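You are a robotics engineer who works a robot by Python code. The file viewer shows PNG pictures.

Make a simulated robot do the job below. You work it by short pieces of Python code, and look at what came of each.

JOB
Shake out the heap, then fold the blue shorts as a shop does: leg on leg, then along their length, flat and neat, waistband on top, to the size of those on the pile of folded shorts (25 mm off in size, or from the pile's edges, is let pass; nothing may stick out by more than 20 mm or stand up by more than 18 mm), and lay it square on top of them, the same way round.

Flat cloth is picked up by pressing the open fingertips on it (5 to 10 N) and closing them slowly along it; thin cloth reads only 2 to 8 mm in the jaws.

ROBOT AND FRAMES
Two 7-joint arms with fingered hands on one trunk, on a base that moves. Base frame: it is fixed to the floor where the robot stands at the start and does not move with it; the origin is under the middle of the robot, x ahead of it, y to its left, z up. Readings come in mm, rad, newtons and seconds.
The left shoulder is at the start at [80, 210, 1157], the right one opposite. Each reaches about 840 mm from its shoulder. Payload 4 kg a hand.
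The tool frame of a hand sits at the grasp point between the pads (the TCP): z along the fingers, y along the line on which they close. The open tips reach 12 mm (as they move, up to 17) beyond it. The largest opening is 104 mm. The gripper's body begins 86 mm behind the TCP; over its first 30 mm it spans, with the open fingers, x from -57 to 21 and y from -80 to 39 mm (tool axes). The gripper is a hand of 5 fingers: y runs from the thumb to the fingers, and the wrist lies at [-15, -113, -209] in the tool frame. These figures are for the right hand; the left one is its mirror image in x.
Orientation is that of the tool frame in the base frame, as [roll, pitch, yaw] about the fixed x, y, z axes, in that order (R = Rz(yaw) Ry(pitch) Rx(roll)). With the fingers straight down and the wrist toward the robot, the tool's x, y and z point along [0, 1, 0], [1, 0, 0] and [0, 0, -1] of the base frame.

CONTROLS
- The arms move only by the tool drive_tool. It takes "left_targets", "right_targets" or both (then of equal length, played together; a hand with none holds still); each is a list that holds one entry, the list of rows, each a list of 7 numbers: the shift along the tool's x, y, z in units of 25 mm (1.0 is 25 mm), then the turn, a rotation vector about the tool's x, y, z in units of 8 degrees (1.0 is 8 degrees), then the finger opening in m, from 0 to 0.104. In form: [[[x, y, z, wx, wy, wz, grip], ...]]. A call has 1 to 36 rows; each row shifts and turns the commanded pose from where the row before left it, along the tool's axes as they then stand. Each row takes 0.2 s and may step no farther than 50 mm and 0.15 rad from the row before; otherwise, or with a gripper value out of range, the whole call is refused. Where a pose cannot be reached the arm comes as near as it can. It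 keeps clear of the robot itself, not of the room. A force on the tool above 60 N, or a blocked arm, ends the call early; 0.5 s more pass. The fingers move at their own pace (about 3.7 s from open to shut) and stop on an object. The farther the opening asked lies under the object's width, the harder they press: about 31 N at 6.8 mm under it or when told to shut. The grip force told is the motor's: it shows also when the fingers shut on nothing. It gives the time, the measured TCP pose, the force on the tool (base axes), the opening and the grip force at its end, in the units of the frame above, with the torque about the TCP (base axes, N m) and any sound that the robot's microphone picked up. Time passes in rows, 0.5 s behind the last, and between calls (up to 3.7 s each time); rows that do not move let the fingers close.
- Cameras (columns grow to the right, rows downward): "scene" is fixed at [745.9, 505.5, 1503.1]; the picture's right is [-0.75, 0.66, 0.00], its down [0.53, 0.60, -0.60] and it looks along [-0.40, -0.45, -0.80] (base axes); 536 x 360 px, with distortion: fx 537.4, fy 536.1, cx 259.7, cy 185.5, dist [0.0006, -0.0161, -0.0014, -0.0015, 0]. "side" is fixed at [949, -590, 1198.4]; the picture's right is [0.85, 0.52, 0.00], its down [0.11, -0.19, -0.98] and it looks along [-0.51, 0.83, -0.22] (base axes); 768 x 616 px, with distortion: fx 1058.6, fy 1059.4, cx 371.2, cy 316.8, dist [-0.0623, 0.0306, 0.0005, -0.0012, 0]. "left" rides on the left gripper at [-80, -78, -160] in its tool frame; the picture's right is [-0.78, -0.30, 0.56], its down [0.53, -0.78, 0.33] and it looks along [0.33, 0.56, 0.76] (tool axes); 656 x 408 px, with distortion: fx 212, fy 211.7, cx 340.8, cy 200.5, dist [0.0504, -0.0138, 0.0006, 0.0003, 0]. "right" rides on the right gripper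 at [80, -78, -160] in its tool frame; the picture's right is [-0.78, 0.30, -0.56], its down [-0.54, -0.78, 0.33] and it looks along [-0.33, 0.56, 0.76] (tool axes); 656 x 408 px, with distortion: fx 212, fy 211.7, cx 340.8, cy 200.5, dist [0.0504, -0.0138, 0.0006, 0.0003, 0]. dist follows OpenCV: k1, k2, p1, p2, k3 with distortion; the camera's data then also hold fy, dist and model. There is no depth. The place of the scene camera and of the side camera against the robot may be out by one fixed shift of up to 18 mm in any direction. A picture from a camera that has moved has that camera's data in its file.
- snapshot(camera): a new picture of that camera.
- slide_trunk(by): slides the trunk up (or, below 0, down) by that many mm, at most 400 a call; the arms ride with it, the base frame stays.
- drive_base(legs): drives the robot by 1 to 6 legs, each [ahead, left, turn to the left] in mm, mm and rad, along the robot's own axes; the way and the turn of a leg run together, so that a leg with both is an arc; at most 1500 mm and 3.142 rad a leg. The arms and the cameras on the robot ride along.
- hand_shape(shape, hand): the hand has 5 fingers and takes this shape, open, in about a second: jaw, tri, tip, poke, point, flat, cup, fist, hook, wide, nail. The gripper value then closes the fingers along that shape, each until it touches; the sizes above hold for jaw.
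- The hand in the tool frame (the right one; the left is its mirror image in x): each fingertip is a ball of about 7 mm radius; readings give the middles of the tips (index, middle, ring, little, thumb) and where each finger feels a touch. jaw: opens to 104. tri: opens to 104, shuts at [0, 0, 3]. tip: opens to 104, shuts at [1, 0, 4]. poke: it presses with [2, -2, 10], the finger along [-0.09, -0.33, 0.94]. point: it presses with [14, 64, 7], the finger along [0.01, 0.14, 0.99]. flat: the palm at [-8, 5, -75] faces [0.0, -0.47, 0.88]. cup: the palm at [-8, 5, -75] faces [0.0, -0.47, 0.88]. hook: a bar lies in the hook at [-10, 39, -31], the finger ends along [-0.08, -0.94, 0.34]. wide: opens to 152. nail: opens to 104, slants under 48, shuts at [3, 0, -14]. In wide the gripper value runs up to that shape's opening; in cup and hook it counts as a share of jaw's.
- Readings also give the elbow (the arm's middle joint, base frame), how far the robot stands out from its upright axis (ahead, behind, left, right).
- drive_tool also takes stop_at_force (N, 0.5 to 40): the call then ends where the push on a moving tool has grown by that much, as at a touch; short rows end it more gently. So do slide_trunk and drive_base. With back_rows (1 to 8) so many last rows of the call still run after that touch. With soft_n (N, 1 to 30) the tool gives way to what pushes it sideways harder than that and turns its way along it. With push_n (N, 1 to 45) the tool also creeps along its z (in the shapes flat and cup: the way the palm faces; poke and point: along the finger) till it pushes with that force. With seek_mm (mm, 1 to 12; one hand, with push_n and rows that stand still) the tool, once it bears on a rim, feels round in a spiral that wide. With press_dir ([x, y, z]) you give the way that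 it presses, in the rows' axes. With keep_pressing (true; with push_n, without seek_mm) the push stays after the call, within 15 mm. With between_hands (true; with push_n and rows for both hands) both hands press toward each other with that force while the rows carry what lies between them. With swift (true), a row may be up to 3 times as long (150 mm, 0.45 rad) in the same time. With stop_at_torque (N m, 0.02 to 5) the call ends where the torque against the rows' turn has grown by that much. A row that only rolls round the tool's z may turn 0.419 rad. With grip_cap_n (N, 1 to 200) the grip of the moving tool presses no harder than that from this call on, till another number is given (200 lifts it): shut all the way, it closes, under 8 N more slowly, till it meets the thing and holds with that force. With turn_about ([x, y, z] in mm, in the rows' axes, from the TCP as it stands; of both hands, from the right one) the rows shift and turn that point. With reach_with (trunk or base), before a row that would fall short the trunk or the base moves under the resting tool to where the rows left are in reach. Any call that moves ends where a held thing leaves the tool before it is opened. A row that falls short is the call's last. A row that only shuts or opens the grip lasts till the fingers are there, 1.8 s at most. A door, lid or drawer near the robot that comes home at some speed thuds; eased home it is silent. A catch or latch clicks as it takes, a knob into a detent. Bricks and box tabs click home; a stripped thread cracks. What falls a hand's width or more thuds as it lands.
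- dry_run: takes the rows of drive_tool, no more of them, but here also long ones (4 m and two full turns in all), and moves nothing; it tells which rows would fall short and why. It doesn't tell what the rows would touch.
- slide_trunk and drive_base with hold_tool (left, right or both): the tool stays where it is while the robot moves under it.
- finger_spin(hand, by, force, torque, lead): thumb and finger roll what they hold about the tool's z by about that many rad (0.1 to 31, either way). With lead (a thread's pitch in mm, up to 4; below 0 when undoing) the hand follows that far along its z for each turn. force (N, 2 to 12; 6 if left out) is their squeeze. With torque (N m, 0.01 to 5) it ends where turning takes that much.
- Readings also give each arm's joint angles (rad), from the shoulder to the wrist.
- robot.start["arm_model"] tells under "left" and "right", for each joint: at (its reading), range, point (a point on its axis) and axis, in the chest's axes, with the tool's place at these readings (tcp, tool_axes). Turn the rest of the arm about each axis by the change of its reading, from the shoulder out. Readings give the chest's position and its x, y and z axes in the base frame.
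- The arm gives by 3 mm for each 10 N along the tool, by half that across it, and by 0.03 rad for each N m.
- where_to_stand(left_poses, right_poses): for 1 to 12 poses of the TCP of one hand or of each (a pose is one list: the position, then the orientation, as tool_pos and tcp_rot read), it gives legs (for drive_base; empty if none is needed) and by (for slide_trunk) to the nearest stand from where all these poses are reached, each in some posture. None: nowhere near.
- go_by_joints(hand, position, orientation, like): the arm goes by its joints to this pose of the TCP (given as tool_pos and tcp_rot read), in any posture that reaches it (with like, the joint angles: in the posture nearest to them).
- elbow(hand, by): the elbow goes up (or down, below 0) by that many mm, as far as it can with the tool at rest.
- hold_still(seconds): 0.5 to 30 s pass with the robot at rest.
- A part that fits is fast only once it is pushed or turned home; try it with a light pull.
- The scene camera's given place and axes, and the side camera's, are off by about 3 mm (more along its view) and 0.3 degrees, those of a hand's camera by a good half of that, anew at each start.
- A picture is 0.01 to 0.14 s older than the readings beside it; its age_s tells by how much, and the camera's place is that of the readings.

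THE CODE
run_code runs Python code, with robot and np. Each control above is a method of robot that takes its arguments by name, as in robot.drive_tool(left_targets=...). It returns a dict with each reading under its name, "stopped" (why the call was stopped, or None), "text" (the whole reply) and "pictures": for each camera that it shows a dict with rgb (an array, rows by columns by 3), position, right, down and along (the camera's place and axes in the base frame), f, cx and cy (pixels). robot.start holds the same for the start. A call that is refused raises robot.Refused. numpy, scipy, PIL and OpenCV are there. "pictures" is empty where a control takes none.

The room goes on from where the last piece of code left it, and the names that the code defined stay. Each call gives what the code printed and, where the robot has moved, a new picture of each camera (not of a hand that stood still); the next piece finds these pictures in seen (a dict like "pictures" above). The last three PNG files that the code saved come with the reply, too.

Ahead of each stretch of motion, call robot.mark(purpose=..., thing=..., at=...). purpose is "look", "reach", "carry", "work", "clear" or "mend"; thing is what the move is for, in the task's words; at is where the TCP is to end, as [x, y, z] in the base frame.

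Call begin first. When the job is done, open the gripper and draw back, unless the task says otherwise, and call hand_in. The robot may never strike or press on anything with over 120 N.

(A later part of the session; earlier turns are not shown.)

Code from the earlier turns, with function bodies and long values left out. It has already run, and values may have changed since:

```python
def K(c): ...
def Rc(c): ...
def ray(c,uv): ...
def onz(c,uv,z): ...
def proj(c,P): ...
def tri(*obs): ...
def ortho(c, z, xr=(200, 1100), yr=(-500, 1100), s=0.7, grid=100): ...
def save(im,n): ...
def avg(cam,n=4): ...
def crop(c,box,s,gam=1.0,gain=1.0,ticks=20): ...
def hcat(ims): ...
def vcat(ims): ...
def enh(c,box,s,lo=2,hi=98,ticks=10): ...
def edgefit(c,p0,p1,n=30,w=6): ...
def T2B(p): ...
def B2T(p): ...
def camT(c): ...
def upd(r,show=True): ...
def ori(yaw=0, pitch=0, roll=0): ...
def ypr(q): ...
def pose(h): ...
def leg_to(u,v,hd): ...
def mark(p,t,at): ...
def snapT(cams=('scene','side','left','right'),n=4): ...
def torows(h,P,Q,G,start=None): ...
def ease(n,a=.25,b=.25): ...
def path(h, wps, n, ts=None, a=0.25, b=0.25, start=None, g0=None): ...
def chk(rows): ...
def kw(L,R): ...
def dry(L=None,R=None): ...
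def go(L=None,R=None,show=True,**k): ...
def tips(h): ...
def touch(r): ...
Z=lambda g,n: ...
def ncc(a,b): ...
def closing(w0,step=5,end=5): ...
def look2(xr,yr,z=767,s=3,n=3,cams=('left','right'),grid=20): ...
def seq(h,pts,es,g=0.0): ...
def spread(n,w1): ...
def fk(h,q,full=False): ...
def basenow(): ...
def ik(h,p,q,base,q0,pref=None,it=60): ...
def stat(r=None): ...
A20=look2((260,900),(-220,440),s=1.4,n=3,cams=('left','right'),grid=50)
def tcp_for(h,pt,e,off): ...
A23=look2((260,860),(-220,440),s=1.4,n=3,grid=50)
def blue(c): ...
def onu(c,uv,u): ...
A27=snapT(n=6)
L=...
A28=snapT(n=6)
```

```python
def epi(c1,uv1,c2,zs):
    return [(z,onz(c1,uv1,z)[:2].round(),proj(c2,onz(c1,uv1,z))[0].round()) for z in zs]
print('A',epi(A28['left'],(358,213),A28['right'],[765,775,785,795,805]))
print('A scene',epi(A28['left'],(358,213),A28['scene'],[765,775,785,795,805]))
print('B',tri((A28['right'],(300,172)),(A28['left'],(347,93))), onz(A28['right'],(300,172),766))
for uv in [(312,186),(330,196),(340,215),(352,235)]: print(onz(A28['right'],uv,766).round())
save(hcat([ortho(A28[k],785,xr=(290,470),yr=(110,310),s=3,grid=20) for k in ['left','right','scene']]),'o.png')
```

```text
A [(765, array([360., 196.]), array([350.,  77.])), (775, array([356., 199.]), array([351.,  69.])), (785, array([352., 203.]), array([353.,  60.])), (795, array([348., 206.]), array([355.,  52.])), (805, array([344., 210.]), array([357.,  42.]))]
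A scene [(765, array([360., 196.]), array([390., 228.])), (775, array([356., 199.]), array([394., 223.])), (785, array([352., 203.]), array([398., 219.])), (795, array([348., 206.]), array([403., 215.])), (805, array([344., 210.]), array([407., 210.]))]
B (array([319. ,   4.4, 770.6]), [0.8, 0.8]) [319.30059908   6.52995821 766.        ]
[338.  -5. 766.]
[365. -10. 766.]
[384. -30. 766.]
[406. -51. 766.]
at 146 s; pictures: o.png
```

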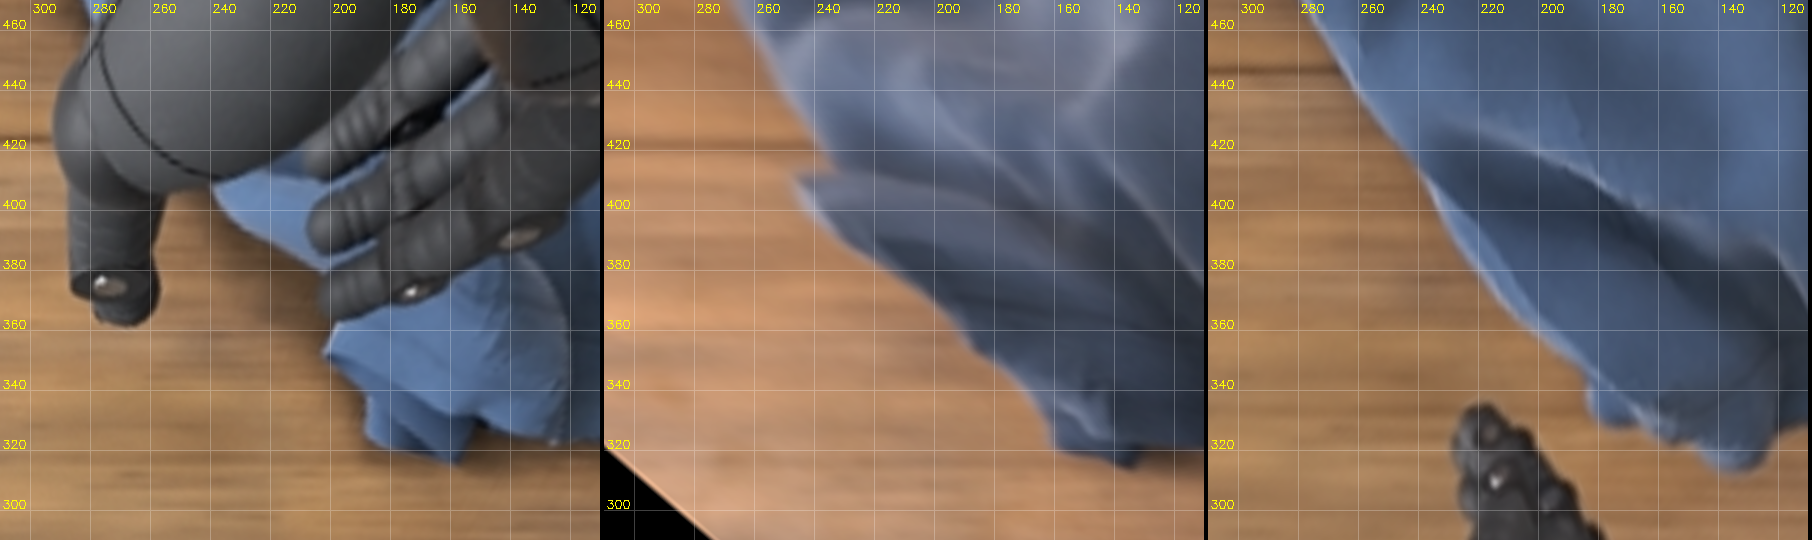

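```python
eL=(-100,-8,0);eR=(72,-8,0)
pL=tcp_for('left',(351,186,772),eL,[-6,27,4.5]);pR=tcp_for('right',(338,13,772),eR,[6,27,4.5]);print(pL,pR)
mark('reach','waistband corners of the blue shorts',pR)
L=path('left',[(pL+[0,6,35],eL,40),(pL,eL,40)],8);R=path('right',[(pR+[0,-6,30],eR,40),(pR,eR,40)],8)
r=go(L,R)
r=go(Z(.04,5),Z(.04,5),push_n=7);print(tips('left').round(),tips('right').round())
A29=snapT(('left','right'),2)
save(hcat([crop(A29['left'],(270,100,420,300),4.5,gain=1.5),crop(A29['right'],(260,100,410,300),4.5,gain=1.9,gam=.9)]),'a.png')
```

```text
[361.44296695 210.6723857  780.21388004] [335.63760906 -13.68709958 780.21388004]
stopped: None clock 148.3
left T [361.7 211.  780.5] ypr [-99.7  -8.4   0.4] F [-0.4  0.6  4.6] w 40.6 gf 0.1 elb [ 201.  518. 1065.]
right T [335.  -13.2 780.7] ypr [72.1 -7.9 -0.2] F [ 0.6 -1.   1.5] w 39.8 gf 0.0 elb [ 127. -321. 1057.]
base T [-33. 115.] hd 0.0 chest z 1237.7
q [0.819, 0.941, -1.813, 1.496, 1.384, -1.045, -1.08] [1.159, 0.897, -1.995, 1.728, 1.087, -0.901, -0.572]
stopped: None clock 149.8
left T [362.  211.5 780. ] ypr [-99.7  -8.2   0.5] F [-0.1  0.7  6.4] w 40.2 gf 0.1 elb [ 200.  518. 1064.]
right T [335.2 -12.8 777.5] ypr [72.1 -7.6 -0.2] F [-0.2 -1.7  8.5] w 38.6 gf 0.0 elb [ 127. -320. 1056.]
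base T [-33. 116.] hd 0.0 chest z 1237.7
q [0.82, 0.937, -1.812, 1.491, 1.388, -1.045, -1.087] [1.162, 0.89, -2.0, 1.717, 1.089, -0.89, -0.585]
[[351. 187. 772.]
 [369. 184. 772.]
 [384. 180. 776.]
 [400. 174. 788.]
 [367. 239. 781.]] [[337.  13. 770.]
 [354.   9. 770.]
 [371.   5. 774.]
 [385.   4. 785.]
 [327. -40. 778.]]
at 150 s; pictures: scene, right, left, side, a.png
```

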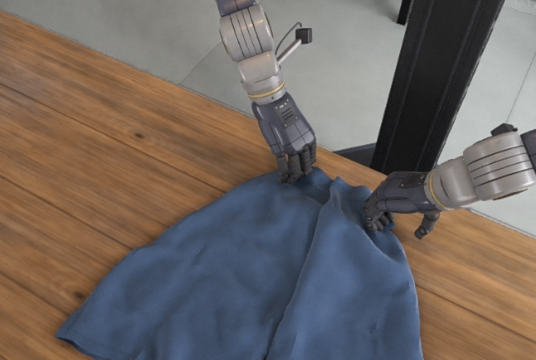

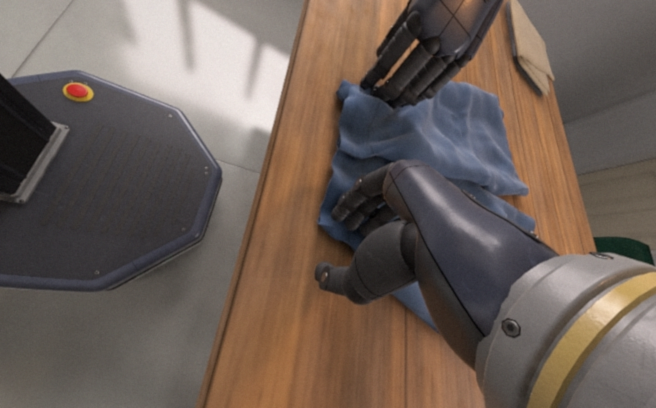

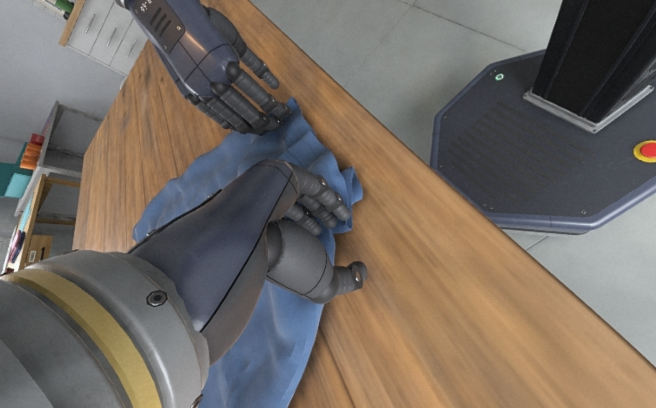

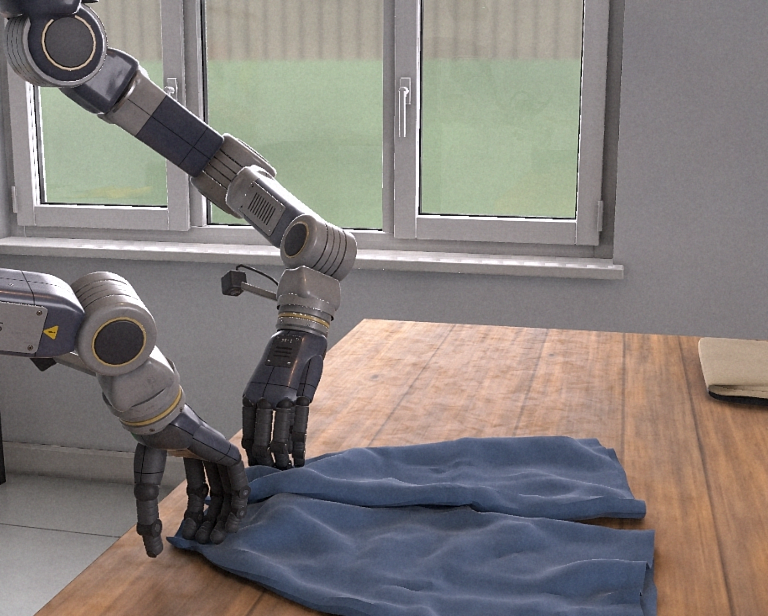

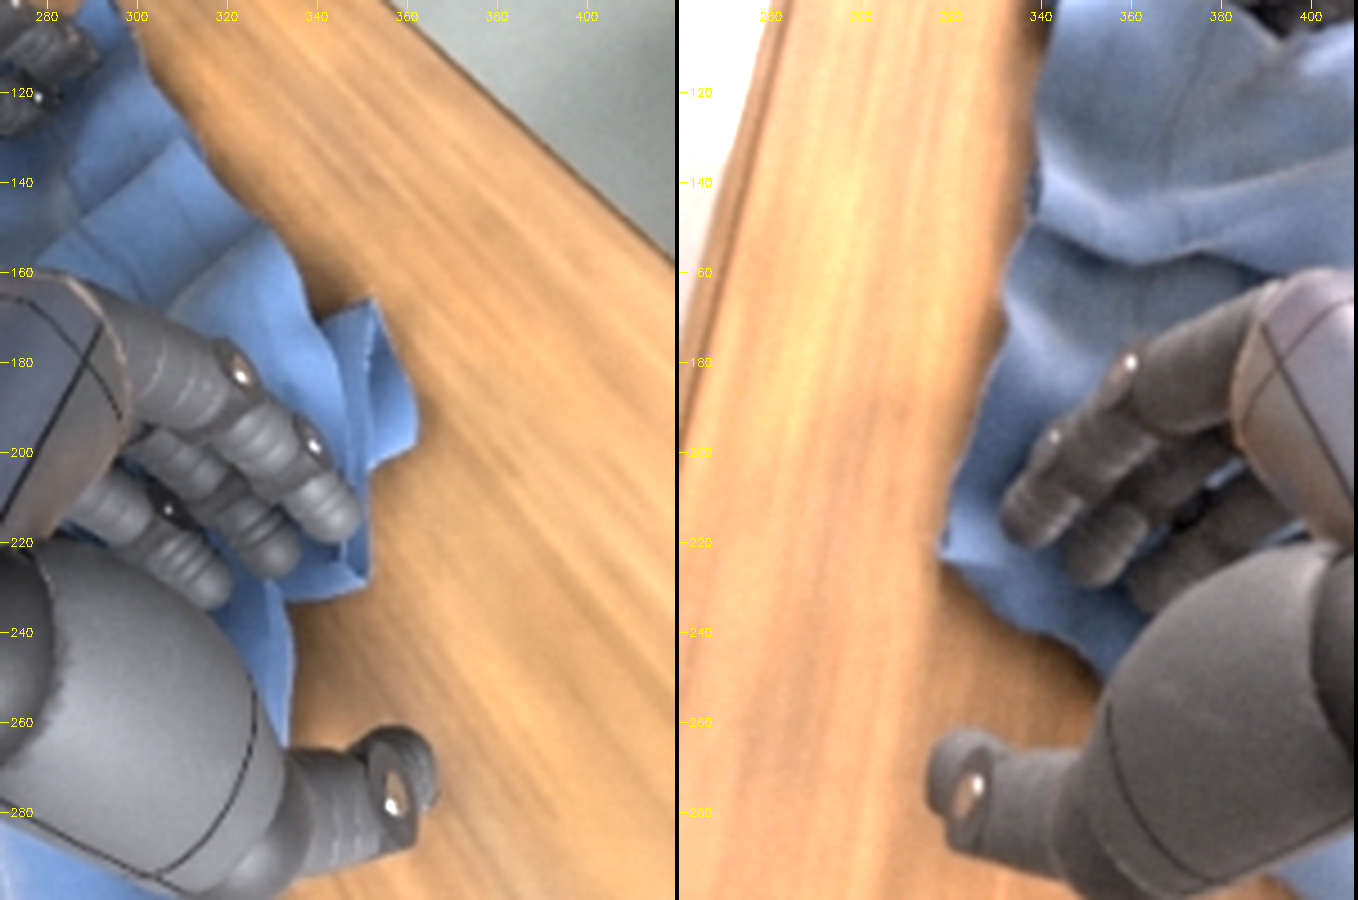

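```python
def slide(h,tip0,tip1,e1,n,g,off):
    p,q=pose(h);e0=np.array(ypr(q));s=ease(n);t0=p+q.apply(off);t1=np.array([tip1[0],tip1[1],t0[2]])
    Q=[ori(*(e0+(np.array(e1)-e0)*x)) for x in s];P=[t0+(t1-t0)*x-qq.apply(off) for x,qq in zip(s,Q)]
    return torows(h,P,Q,[g]*n)
L=slide('left',None,(322,272),(-92,-8.2,0.5),12,.04,[-6,27,4.5]);R=slide('right',None,(325,-40),(84,-7.6,0),12,.04,[6,27,4.5])
mark('work','smooth the waistband of the blue shorts',[328,-67,777])
r=go(L,R,push_n=7);print(tips('left').round(),tips('right').round())
A30=look2((240,520),(-130,380),s=1.8,n=3,grid=20,z=768)
save(hcat([crop(A30['left'],(270,100,420,300),4.5,gain=1.5),crop(A30['right'],(260,100,410,300),4.5,gain=1.9,gam=.9)]),'a.png')
```

```text
stopped: None clock 152.7
left T [329.2 297.4 778. ] ypr [-92.5  -8.    0. ] F [ 1.7 -1.7  5.4] w 39.8 gf 0.0 elb [ 119.  565. 1070.]
right T [328.3 -66.  777.6] ypr [83.8 -7.6  0.1] F [1.1 2.8 5.9] w 39.8 gf 0.0 elb [ 113. -341. 1079.]
base T [-33. 116.] hd 0.0 chest z 1237.7
q [1.206, 0.953, -1.944, 1.623, 1.388, -1.054, -1.173] [1.244, 0.986, -2.009, 1.662, 1.367, -0.944, -1.014]
[[322. 272. 770.]
 [339. 271. 770.]
 [355. 270. 774.]
 [371. 265. 785.]
 [330. 325. 779.]] [[325. -39. 771.]
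 [343. -41. 771.]
 [360. -41. 774.]
 [374. -40. 785.]
 [325. -94. 778.]]
at 153 s; pictures: scene, right, left, side, o.png, a.png
```

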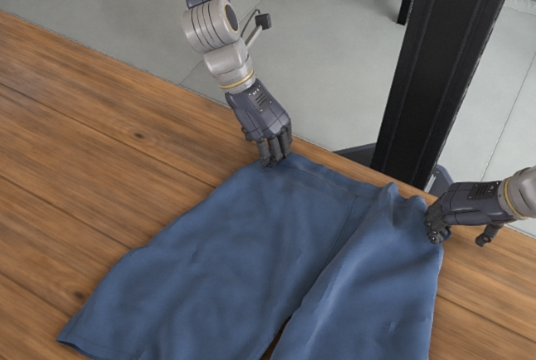

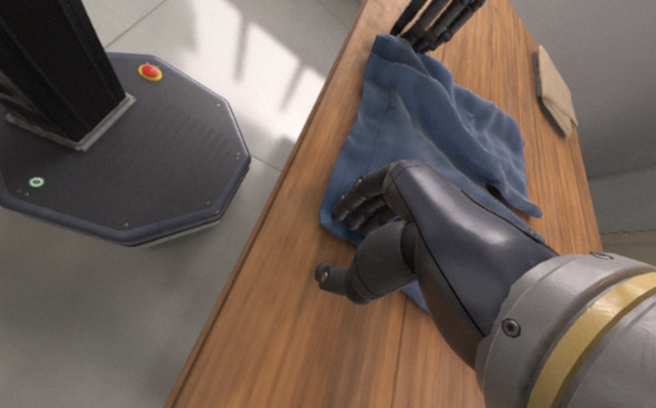

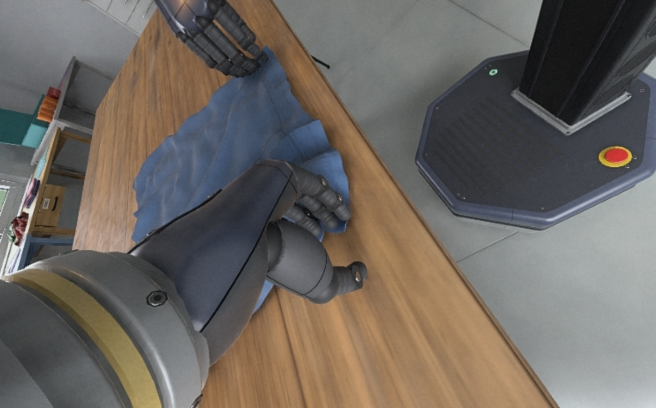

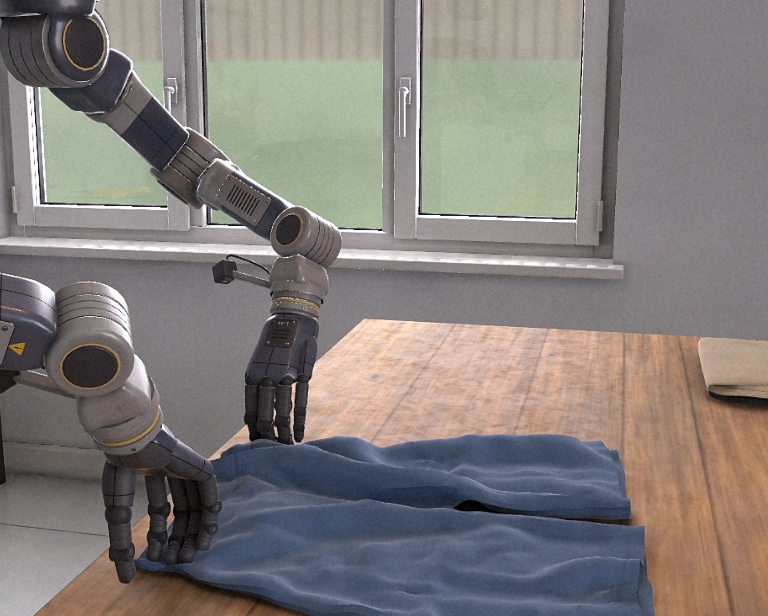

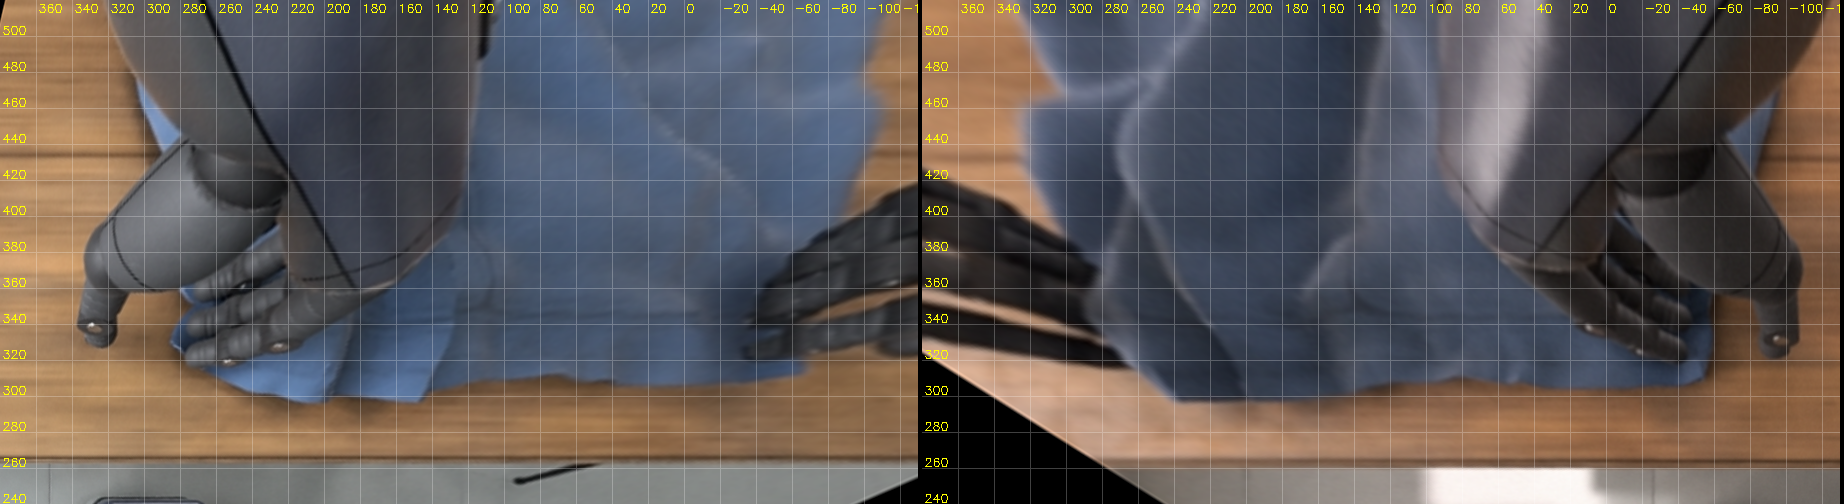

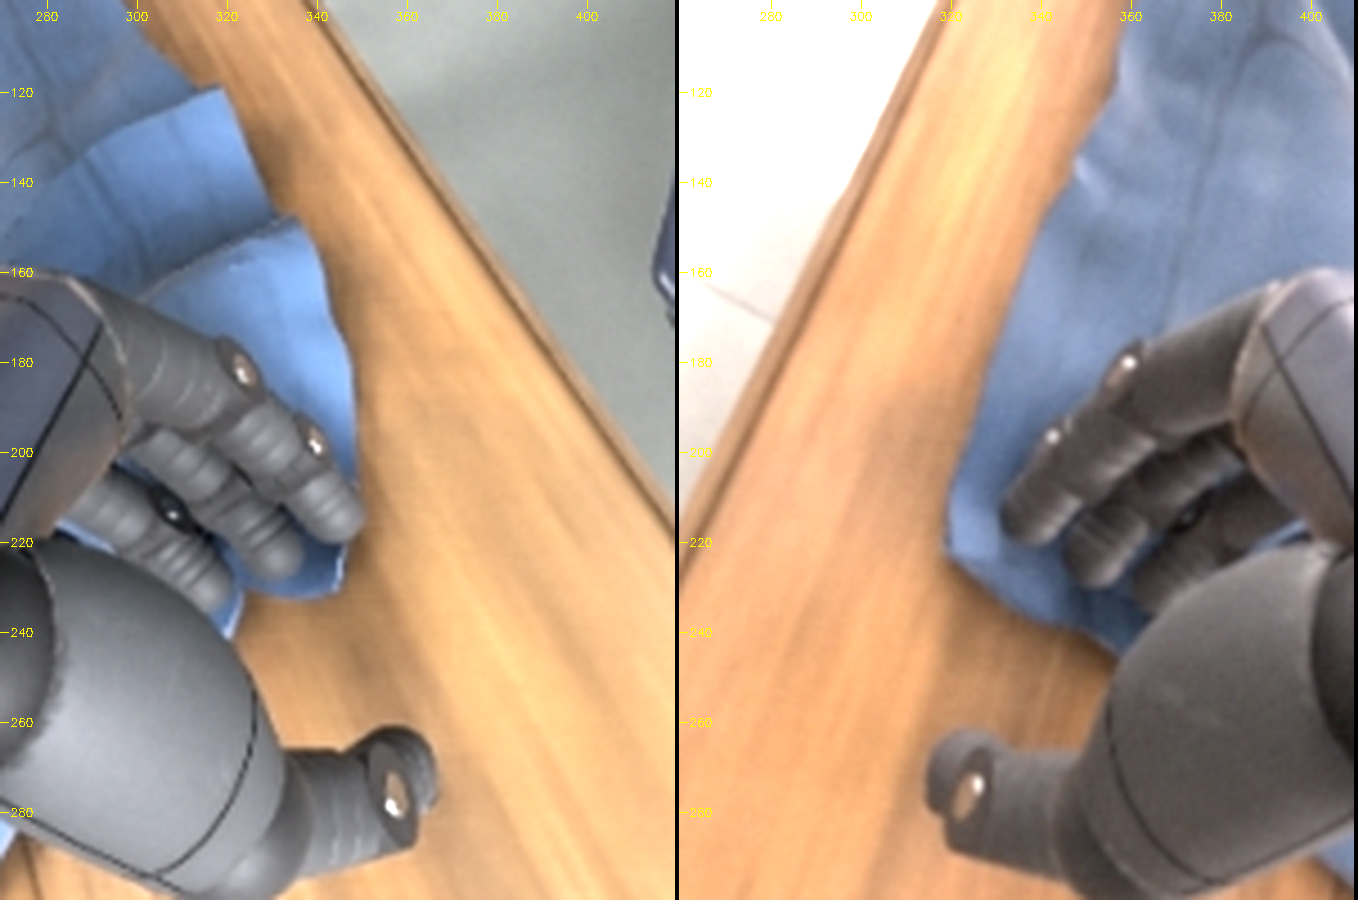

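```python
L=slide('left',None,(313,311),(-84,-8.0,0),7,.04,[-6,27,4.5]);R=slide('right',None,(323,-44),(85,-7.6,0),7,.04,[6,27,4.5])
mark('work','smooth the waistband of the blue shorts',[316,337,777])
r=go(L,R,push_n=7);print(tips('left').round(),tips('right').round())
A31=look2((240,520),(-130,380),s=1.8,n=3,grid=20,z=768)
save(ortho(A31['scene'],768,xr=(260,860),yr=(-220,440),s=1.5,grid=50),'a.png')
```

```text
stopped: None clock 154.6
left T [315.6 337.8 777.8] ypr [-84.   -8.1   0.4] F [ 1.1 -4.5  6.6] w 40.2 gf 0.0 elb [  72.  577. 1075.]
right T [326.5 -70.5 777.7] ypr [85.2 -7.1  0.1] F [0.6 2.3 6.7] w 39.4 gf 0.0 elb [ 110. -342. 1080.]
base T [-33. 116.] hd 0.0 chest z 1237.7
q [1.4, 0.97, -2.002, 1.674, 1.374, -1.023, -1.159] [1.257, 0.99, -2.007, 1.655, 1.398, -0.955, -1.072]
[[312. 311. 769.]
 [329. 313. 770.]
 [345. 314. 774.]
 [362. 312. 786.]
 [313. 365. 779.]] [[322. -44. 771.]
 [339. -46. 771.]
 [357. -45. 774.]
 [372. -43. 785.]
 [324. -98. 778.]]
at 155 s; pictures: scene, right, left, side, o.png, a.png
```

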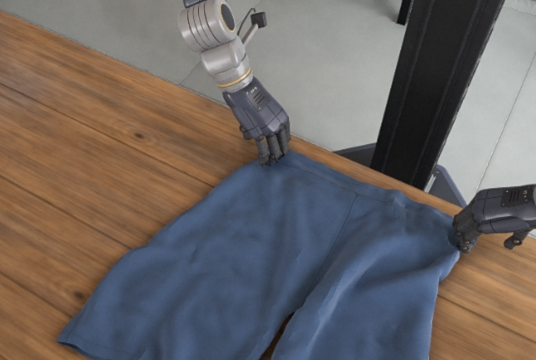

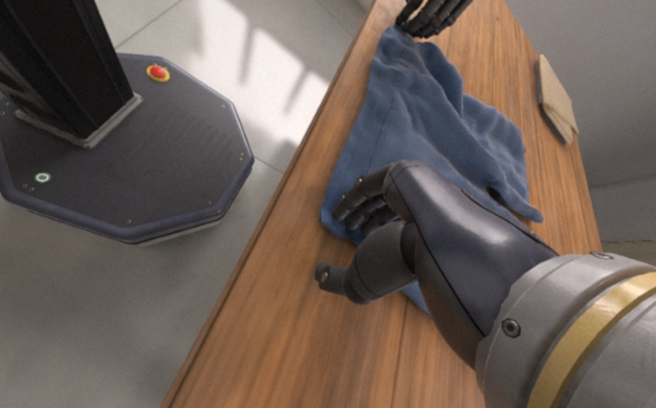

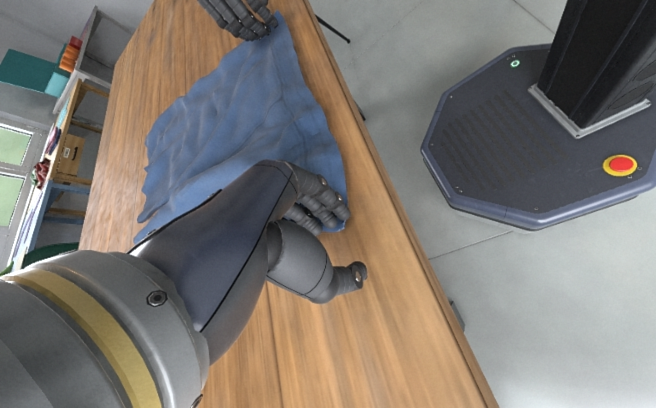

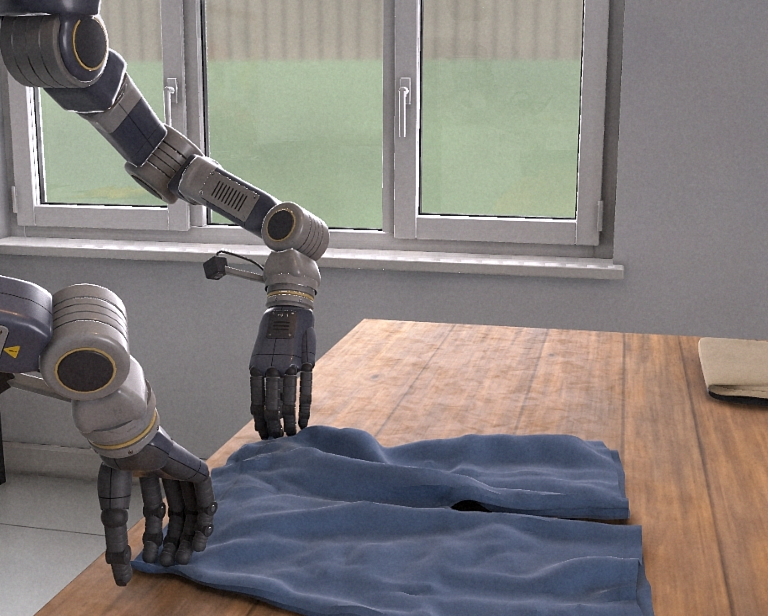

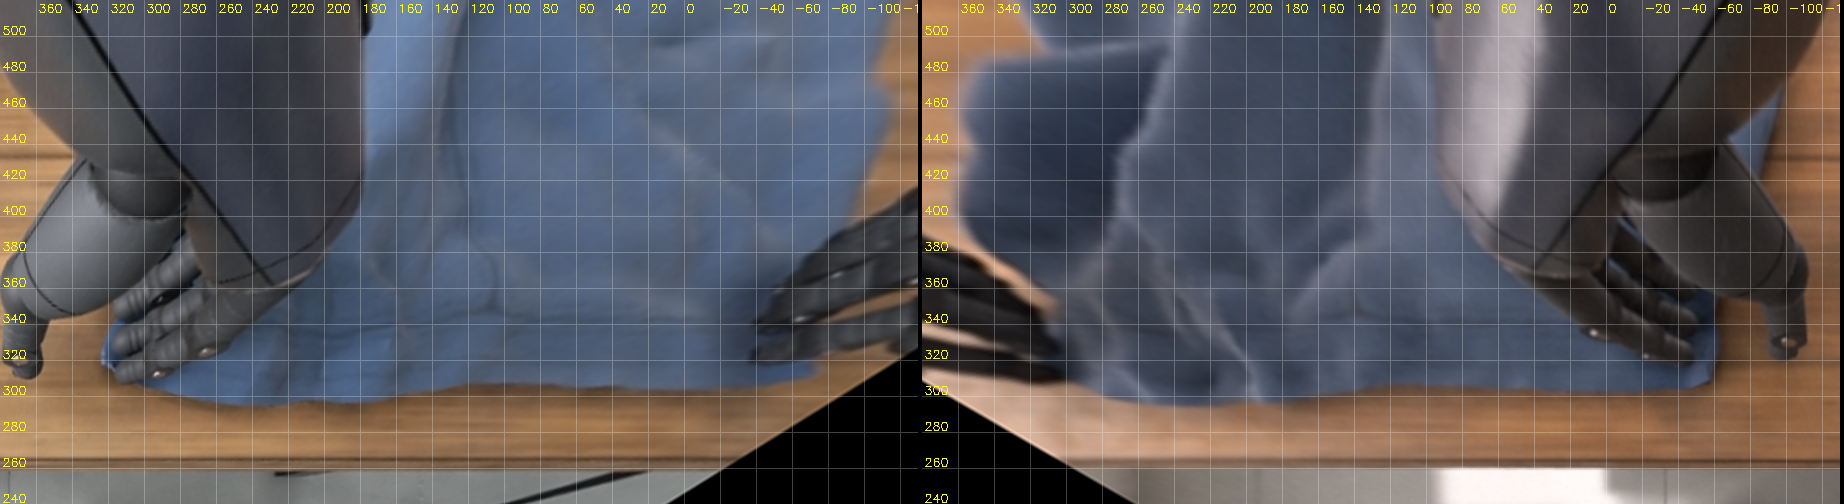

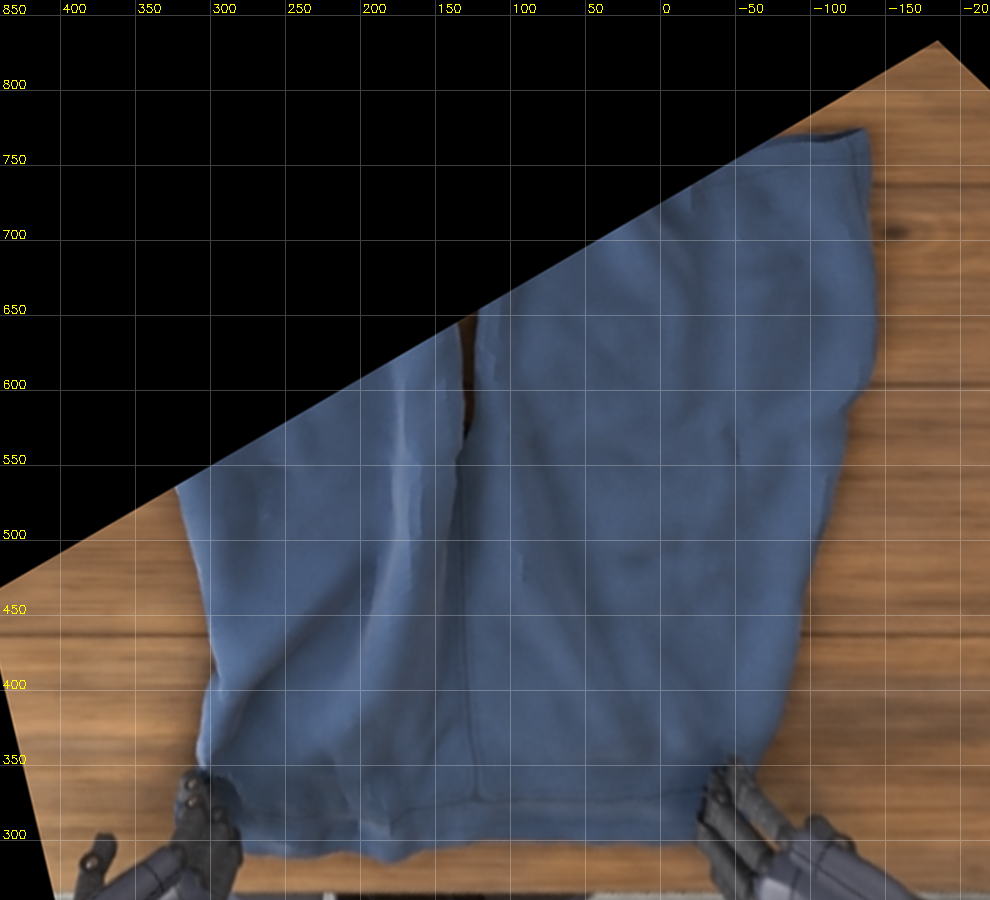

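```python
c=A31['left']
print('foot',[onz(c,p,0).round() for p in [(452,302),(462,330)]])
print('base rim',[onz(c,p,200).round() for p in [(421,148),(445,212),(535,228),(430,105),(485,55)]])
print('col foot',[onz(c,p,230).round() for p in [(530,85),(575,128)]])
o,d=ray(A20['side'],(22,420));print(o,d,o+d*(50-o[1])/d[1],o+d*(170-o[1])/d[1])
save(hcat([crop(c,(400,230,560,408),5,gain=1.2),crop(A23['left'],(280,250,480,408),4,gain=1.2)]),'a.png')
```

```text
foot [array([371., 502.,   0.]), array([382., 589.,   0.])]
base rim [array([205., -10., 200.]), array([239., 234., 200.]), array([ 71., 361., 200.]), array([ 109., -146.,  200.]), array([ -98., -194.,  200.])]
col foot [array([-111.,    4.,  230.]), array([-113.,  173.,  230.])]
[ 717.9933788  -856.26310676 1198.4       ] [-0.5137351   0.80533115 -0.29583437] [139.87198345  50.         865.48877787] [ 63.32184374 170.         821.40737772]
at 155 s; pictures: a.png
```

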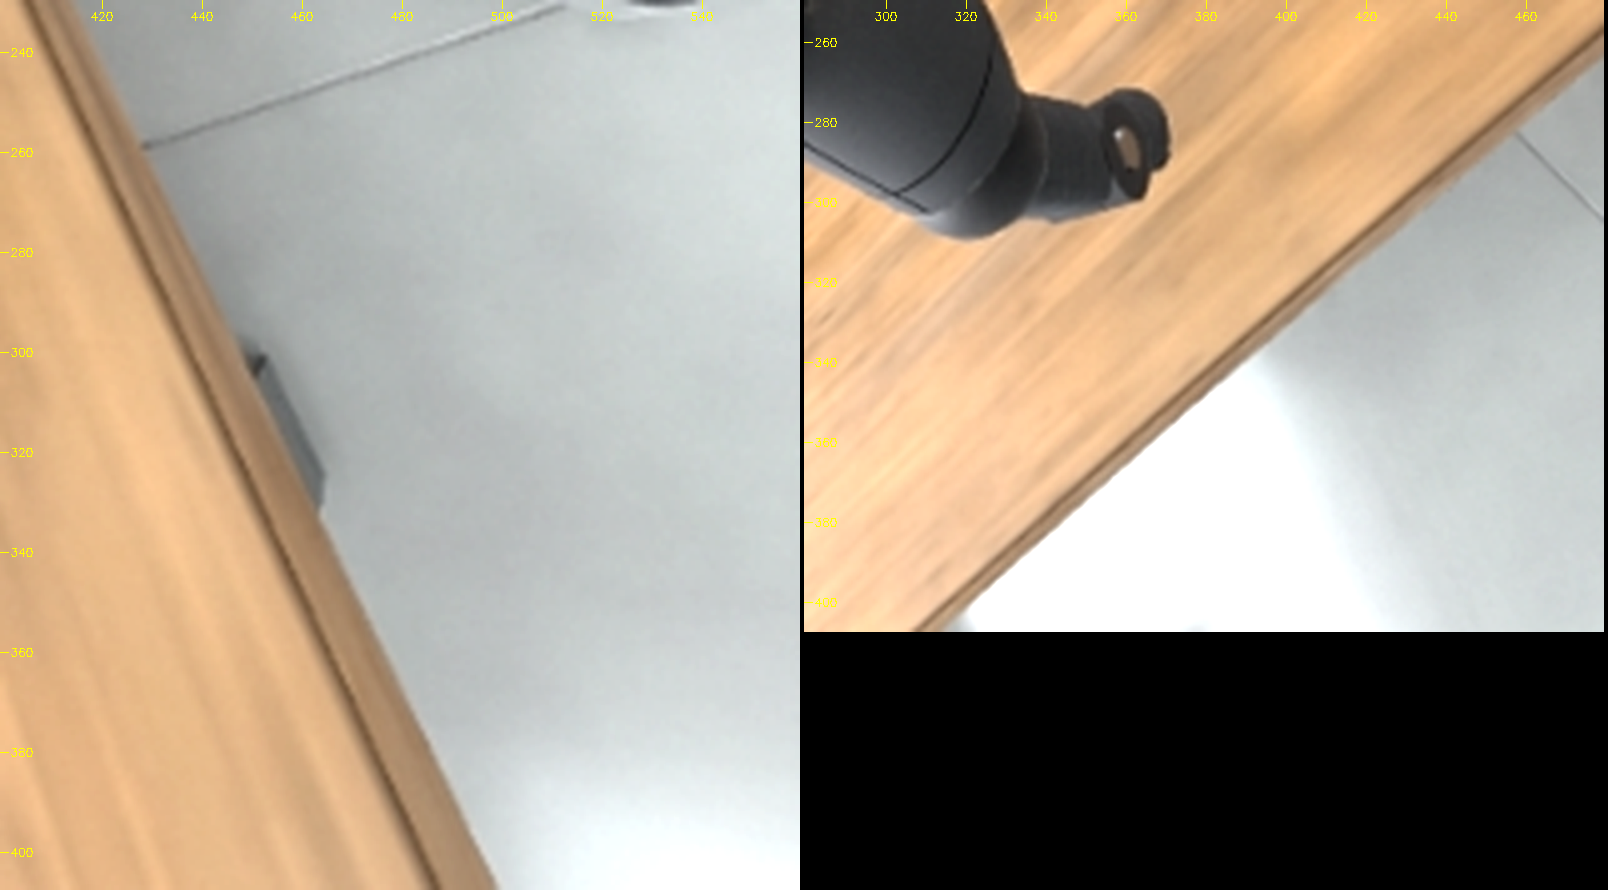

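```python
eL=(-84,-8,0);eR=(80,-8,0)
pL=tcp_for('left',(360,290,772),eL,[-6,27,4.5]);pR=tcp_for('right',(362,-46,772),eR,[6,27,4.5])
pl=pose('left')[0];pr=pose('right')[0]
mark('reach','blue shorts',pR)
L=path('left',[(pl+[4,0,32],eL,40),(pL+[-4,0,42],eL,40),(pL,eL,40)],9);R=path('right',[(pr+[4,0,28],eR,40),(pR+[-4,0,32],eR,40),(pR,eR,40)],9)
r=go(L,R)
mark('work','draw the waistband of the blue shorts over the table edge',pR+[-84,-4,0])
L=Z(.04,4)+slide('left',None,(278,300),(-86,-8,0),10,.04,[-6,27,4.5]);R=Z(.04,4)+slide('right',None,(279,-49),(82,-8,0),10,.04,[6,27,4.5])
r=go(L,R,push_n=7);print(tips('left').round(),tips('right').round())
A32=look2((170,450),(-130,380),s=1.8,n=3,grid=20,z=764)
```

```text
stopped: None clock 156.9
left T [363.8 317.7 779. ] ypr [-84.   -8.   -0.3] F [ 0.4 -1.1  3. ] w 40.2 gf 0.0 elb [ 123.  563. 1069.]
right T [362.8 -74.1 778.4] ypr [79.9 -8.7 -0.2] F [0.2 0.5 3. ] w 39.8 gf 0.1 elb [ 132. -336. 1080.]
base T [-33. 116.] hd 0.0 chest z 1238.2
q [1.183, 0.953, -1.864, 1.529, 1.412, -1.045, -1.124] [1.164, 0.99, -1.927, 1.571, 1.379, -0.951, -0.976]
stopped: None clock 160.2
left T [282.5 325.5 777.6] ypr [-85.4  -7.8   0.2] F [ 3.6 -0.9  7.4] w 40.2 gf 0.0 elb [  51.  578. 1075.]
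right T [283.2 -75.5 776.9] ypr [81.7 -7.5 -0.1] F [2.4 0.5 4.8] w 40.6 gf 0.0 elb [  67. -351. 1084.]
base T [-33. 115.] hd 0.0 chest z 1238.1
q [1.492, 0.962, -2.098, 1.772, 1.312, -1.005, -1.134] [1.435, 0.995, -2.149, 1.799, 1.281, -0.901, -0.979]
[[279. 300. 771.]
 [296. 301. 770.]
 [311. 301. 774.]
 [328. 298. 785.]
 [280. 353. 778.]] [[ 281.  -48.  769.]
 [ 299.  -51.  769.]
 [ 315.  -52.  773.]
 [ 330.  -51.  784.]
 [ 279. -103.  778.]]
at 160 s; pictures: scene, right, left, side, o.png
```

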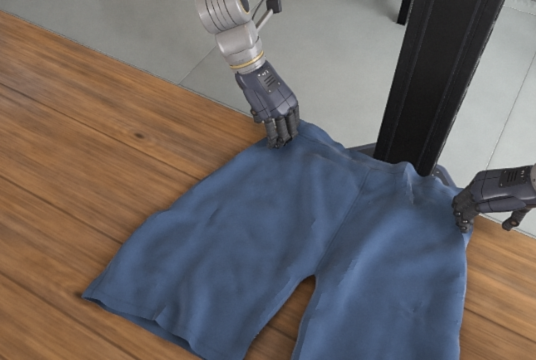

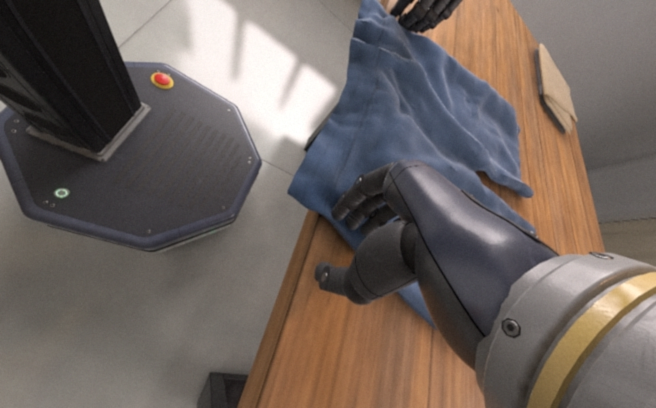

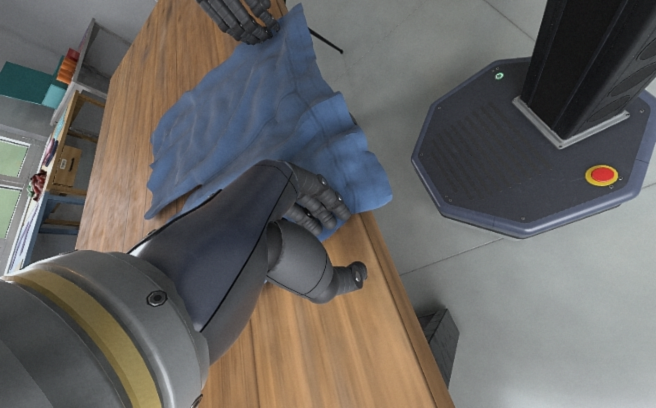

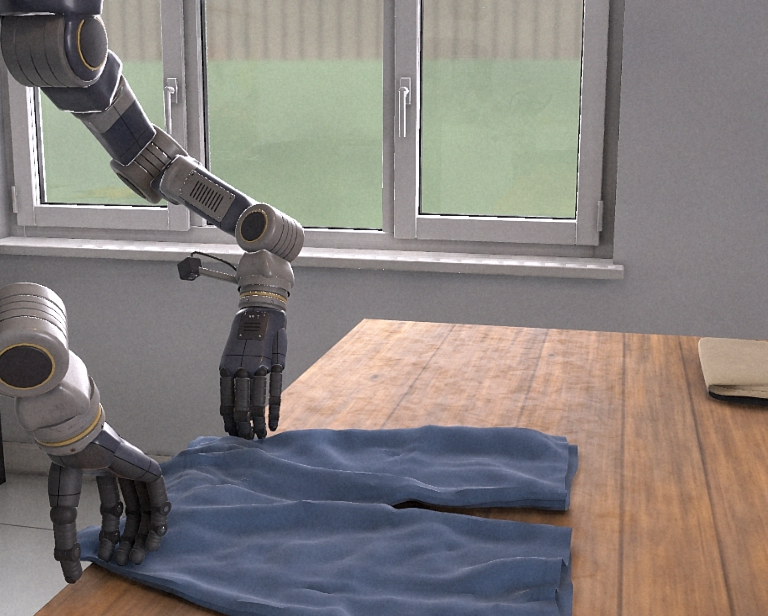

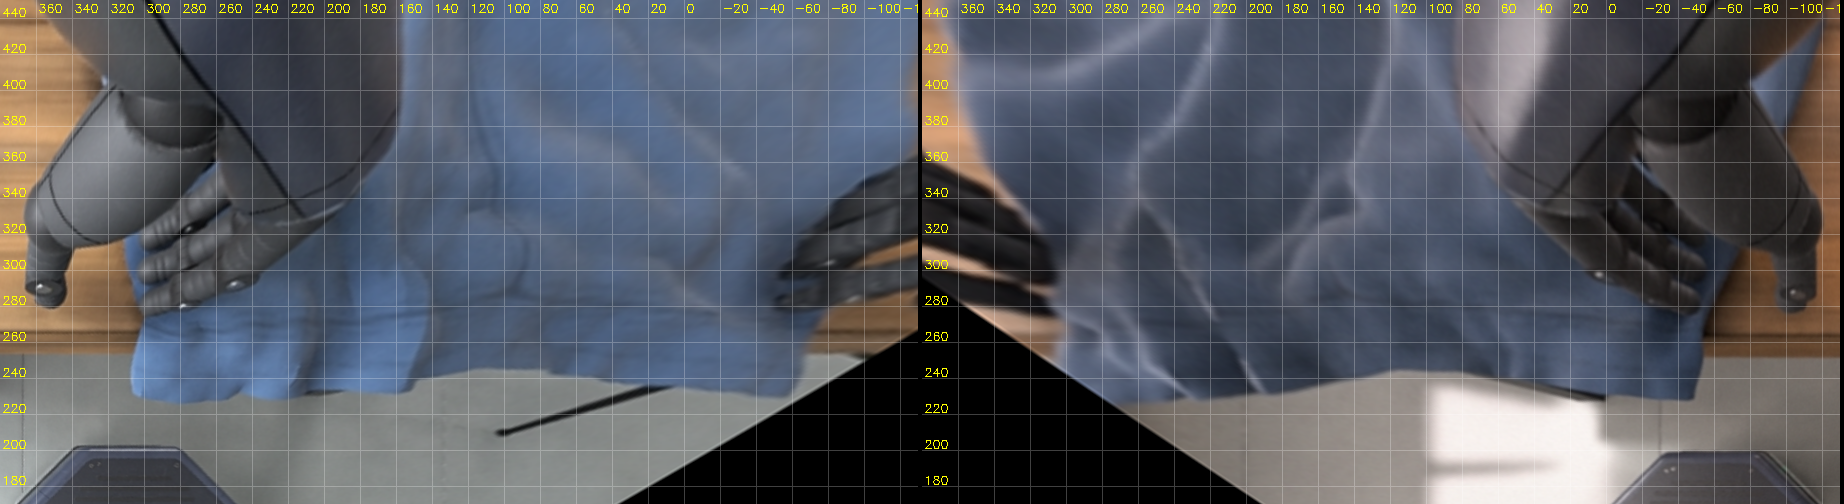

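```python
save(hcat([ortho(A32['scene'],766,xr=(190,780),yr=(-220,440),s=1.4,grid=50),ortho(A32['side'],770,xr=(190,780),yr=(-220,440),s=1.4,grid=50)]),'a.png')
save(crop(A32['scene'],(70,200,330,360),6,gain=1.6),'b.png')
```

```text
at 160 s; pictures: a.png, b.png
```

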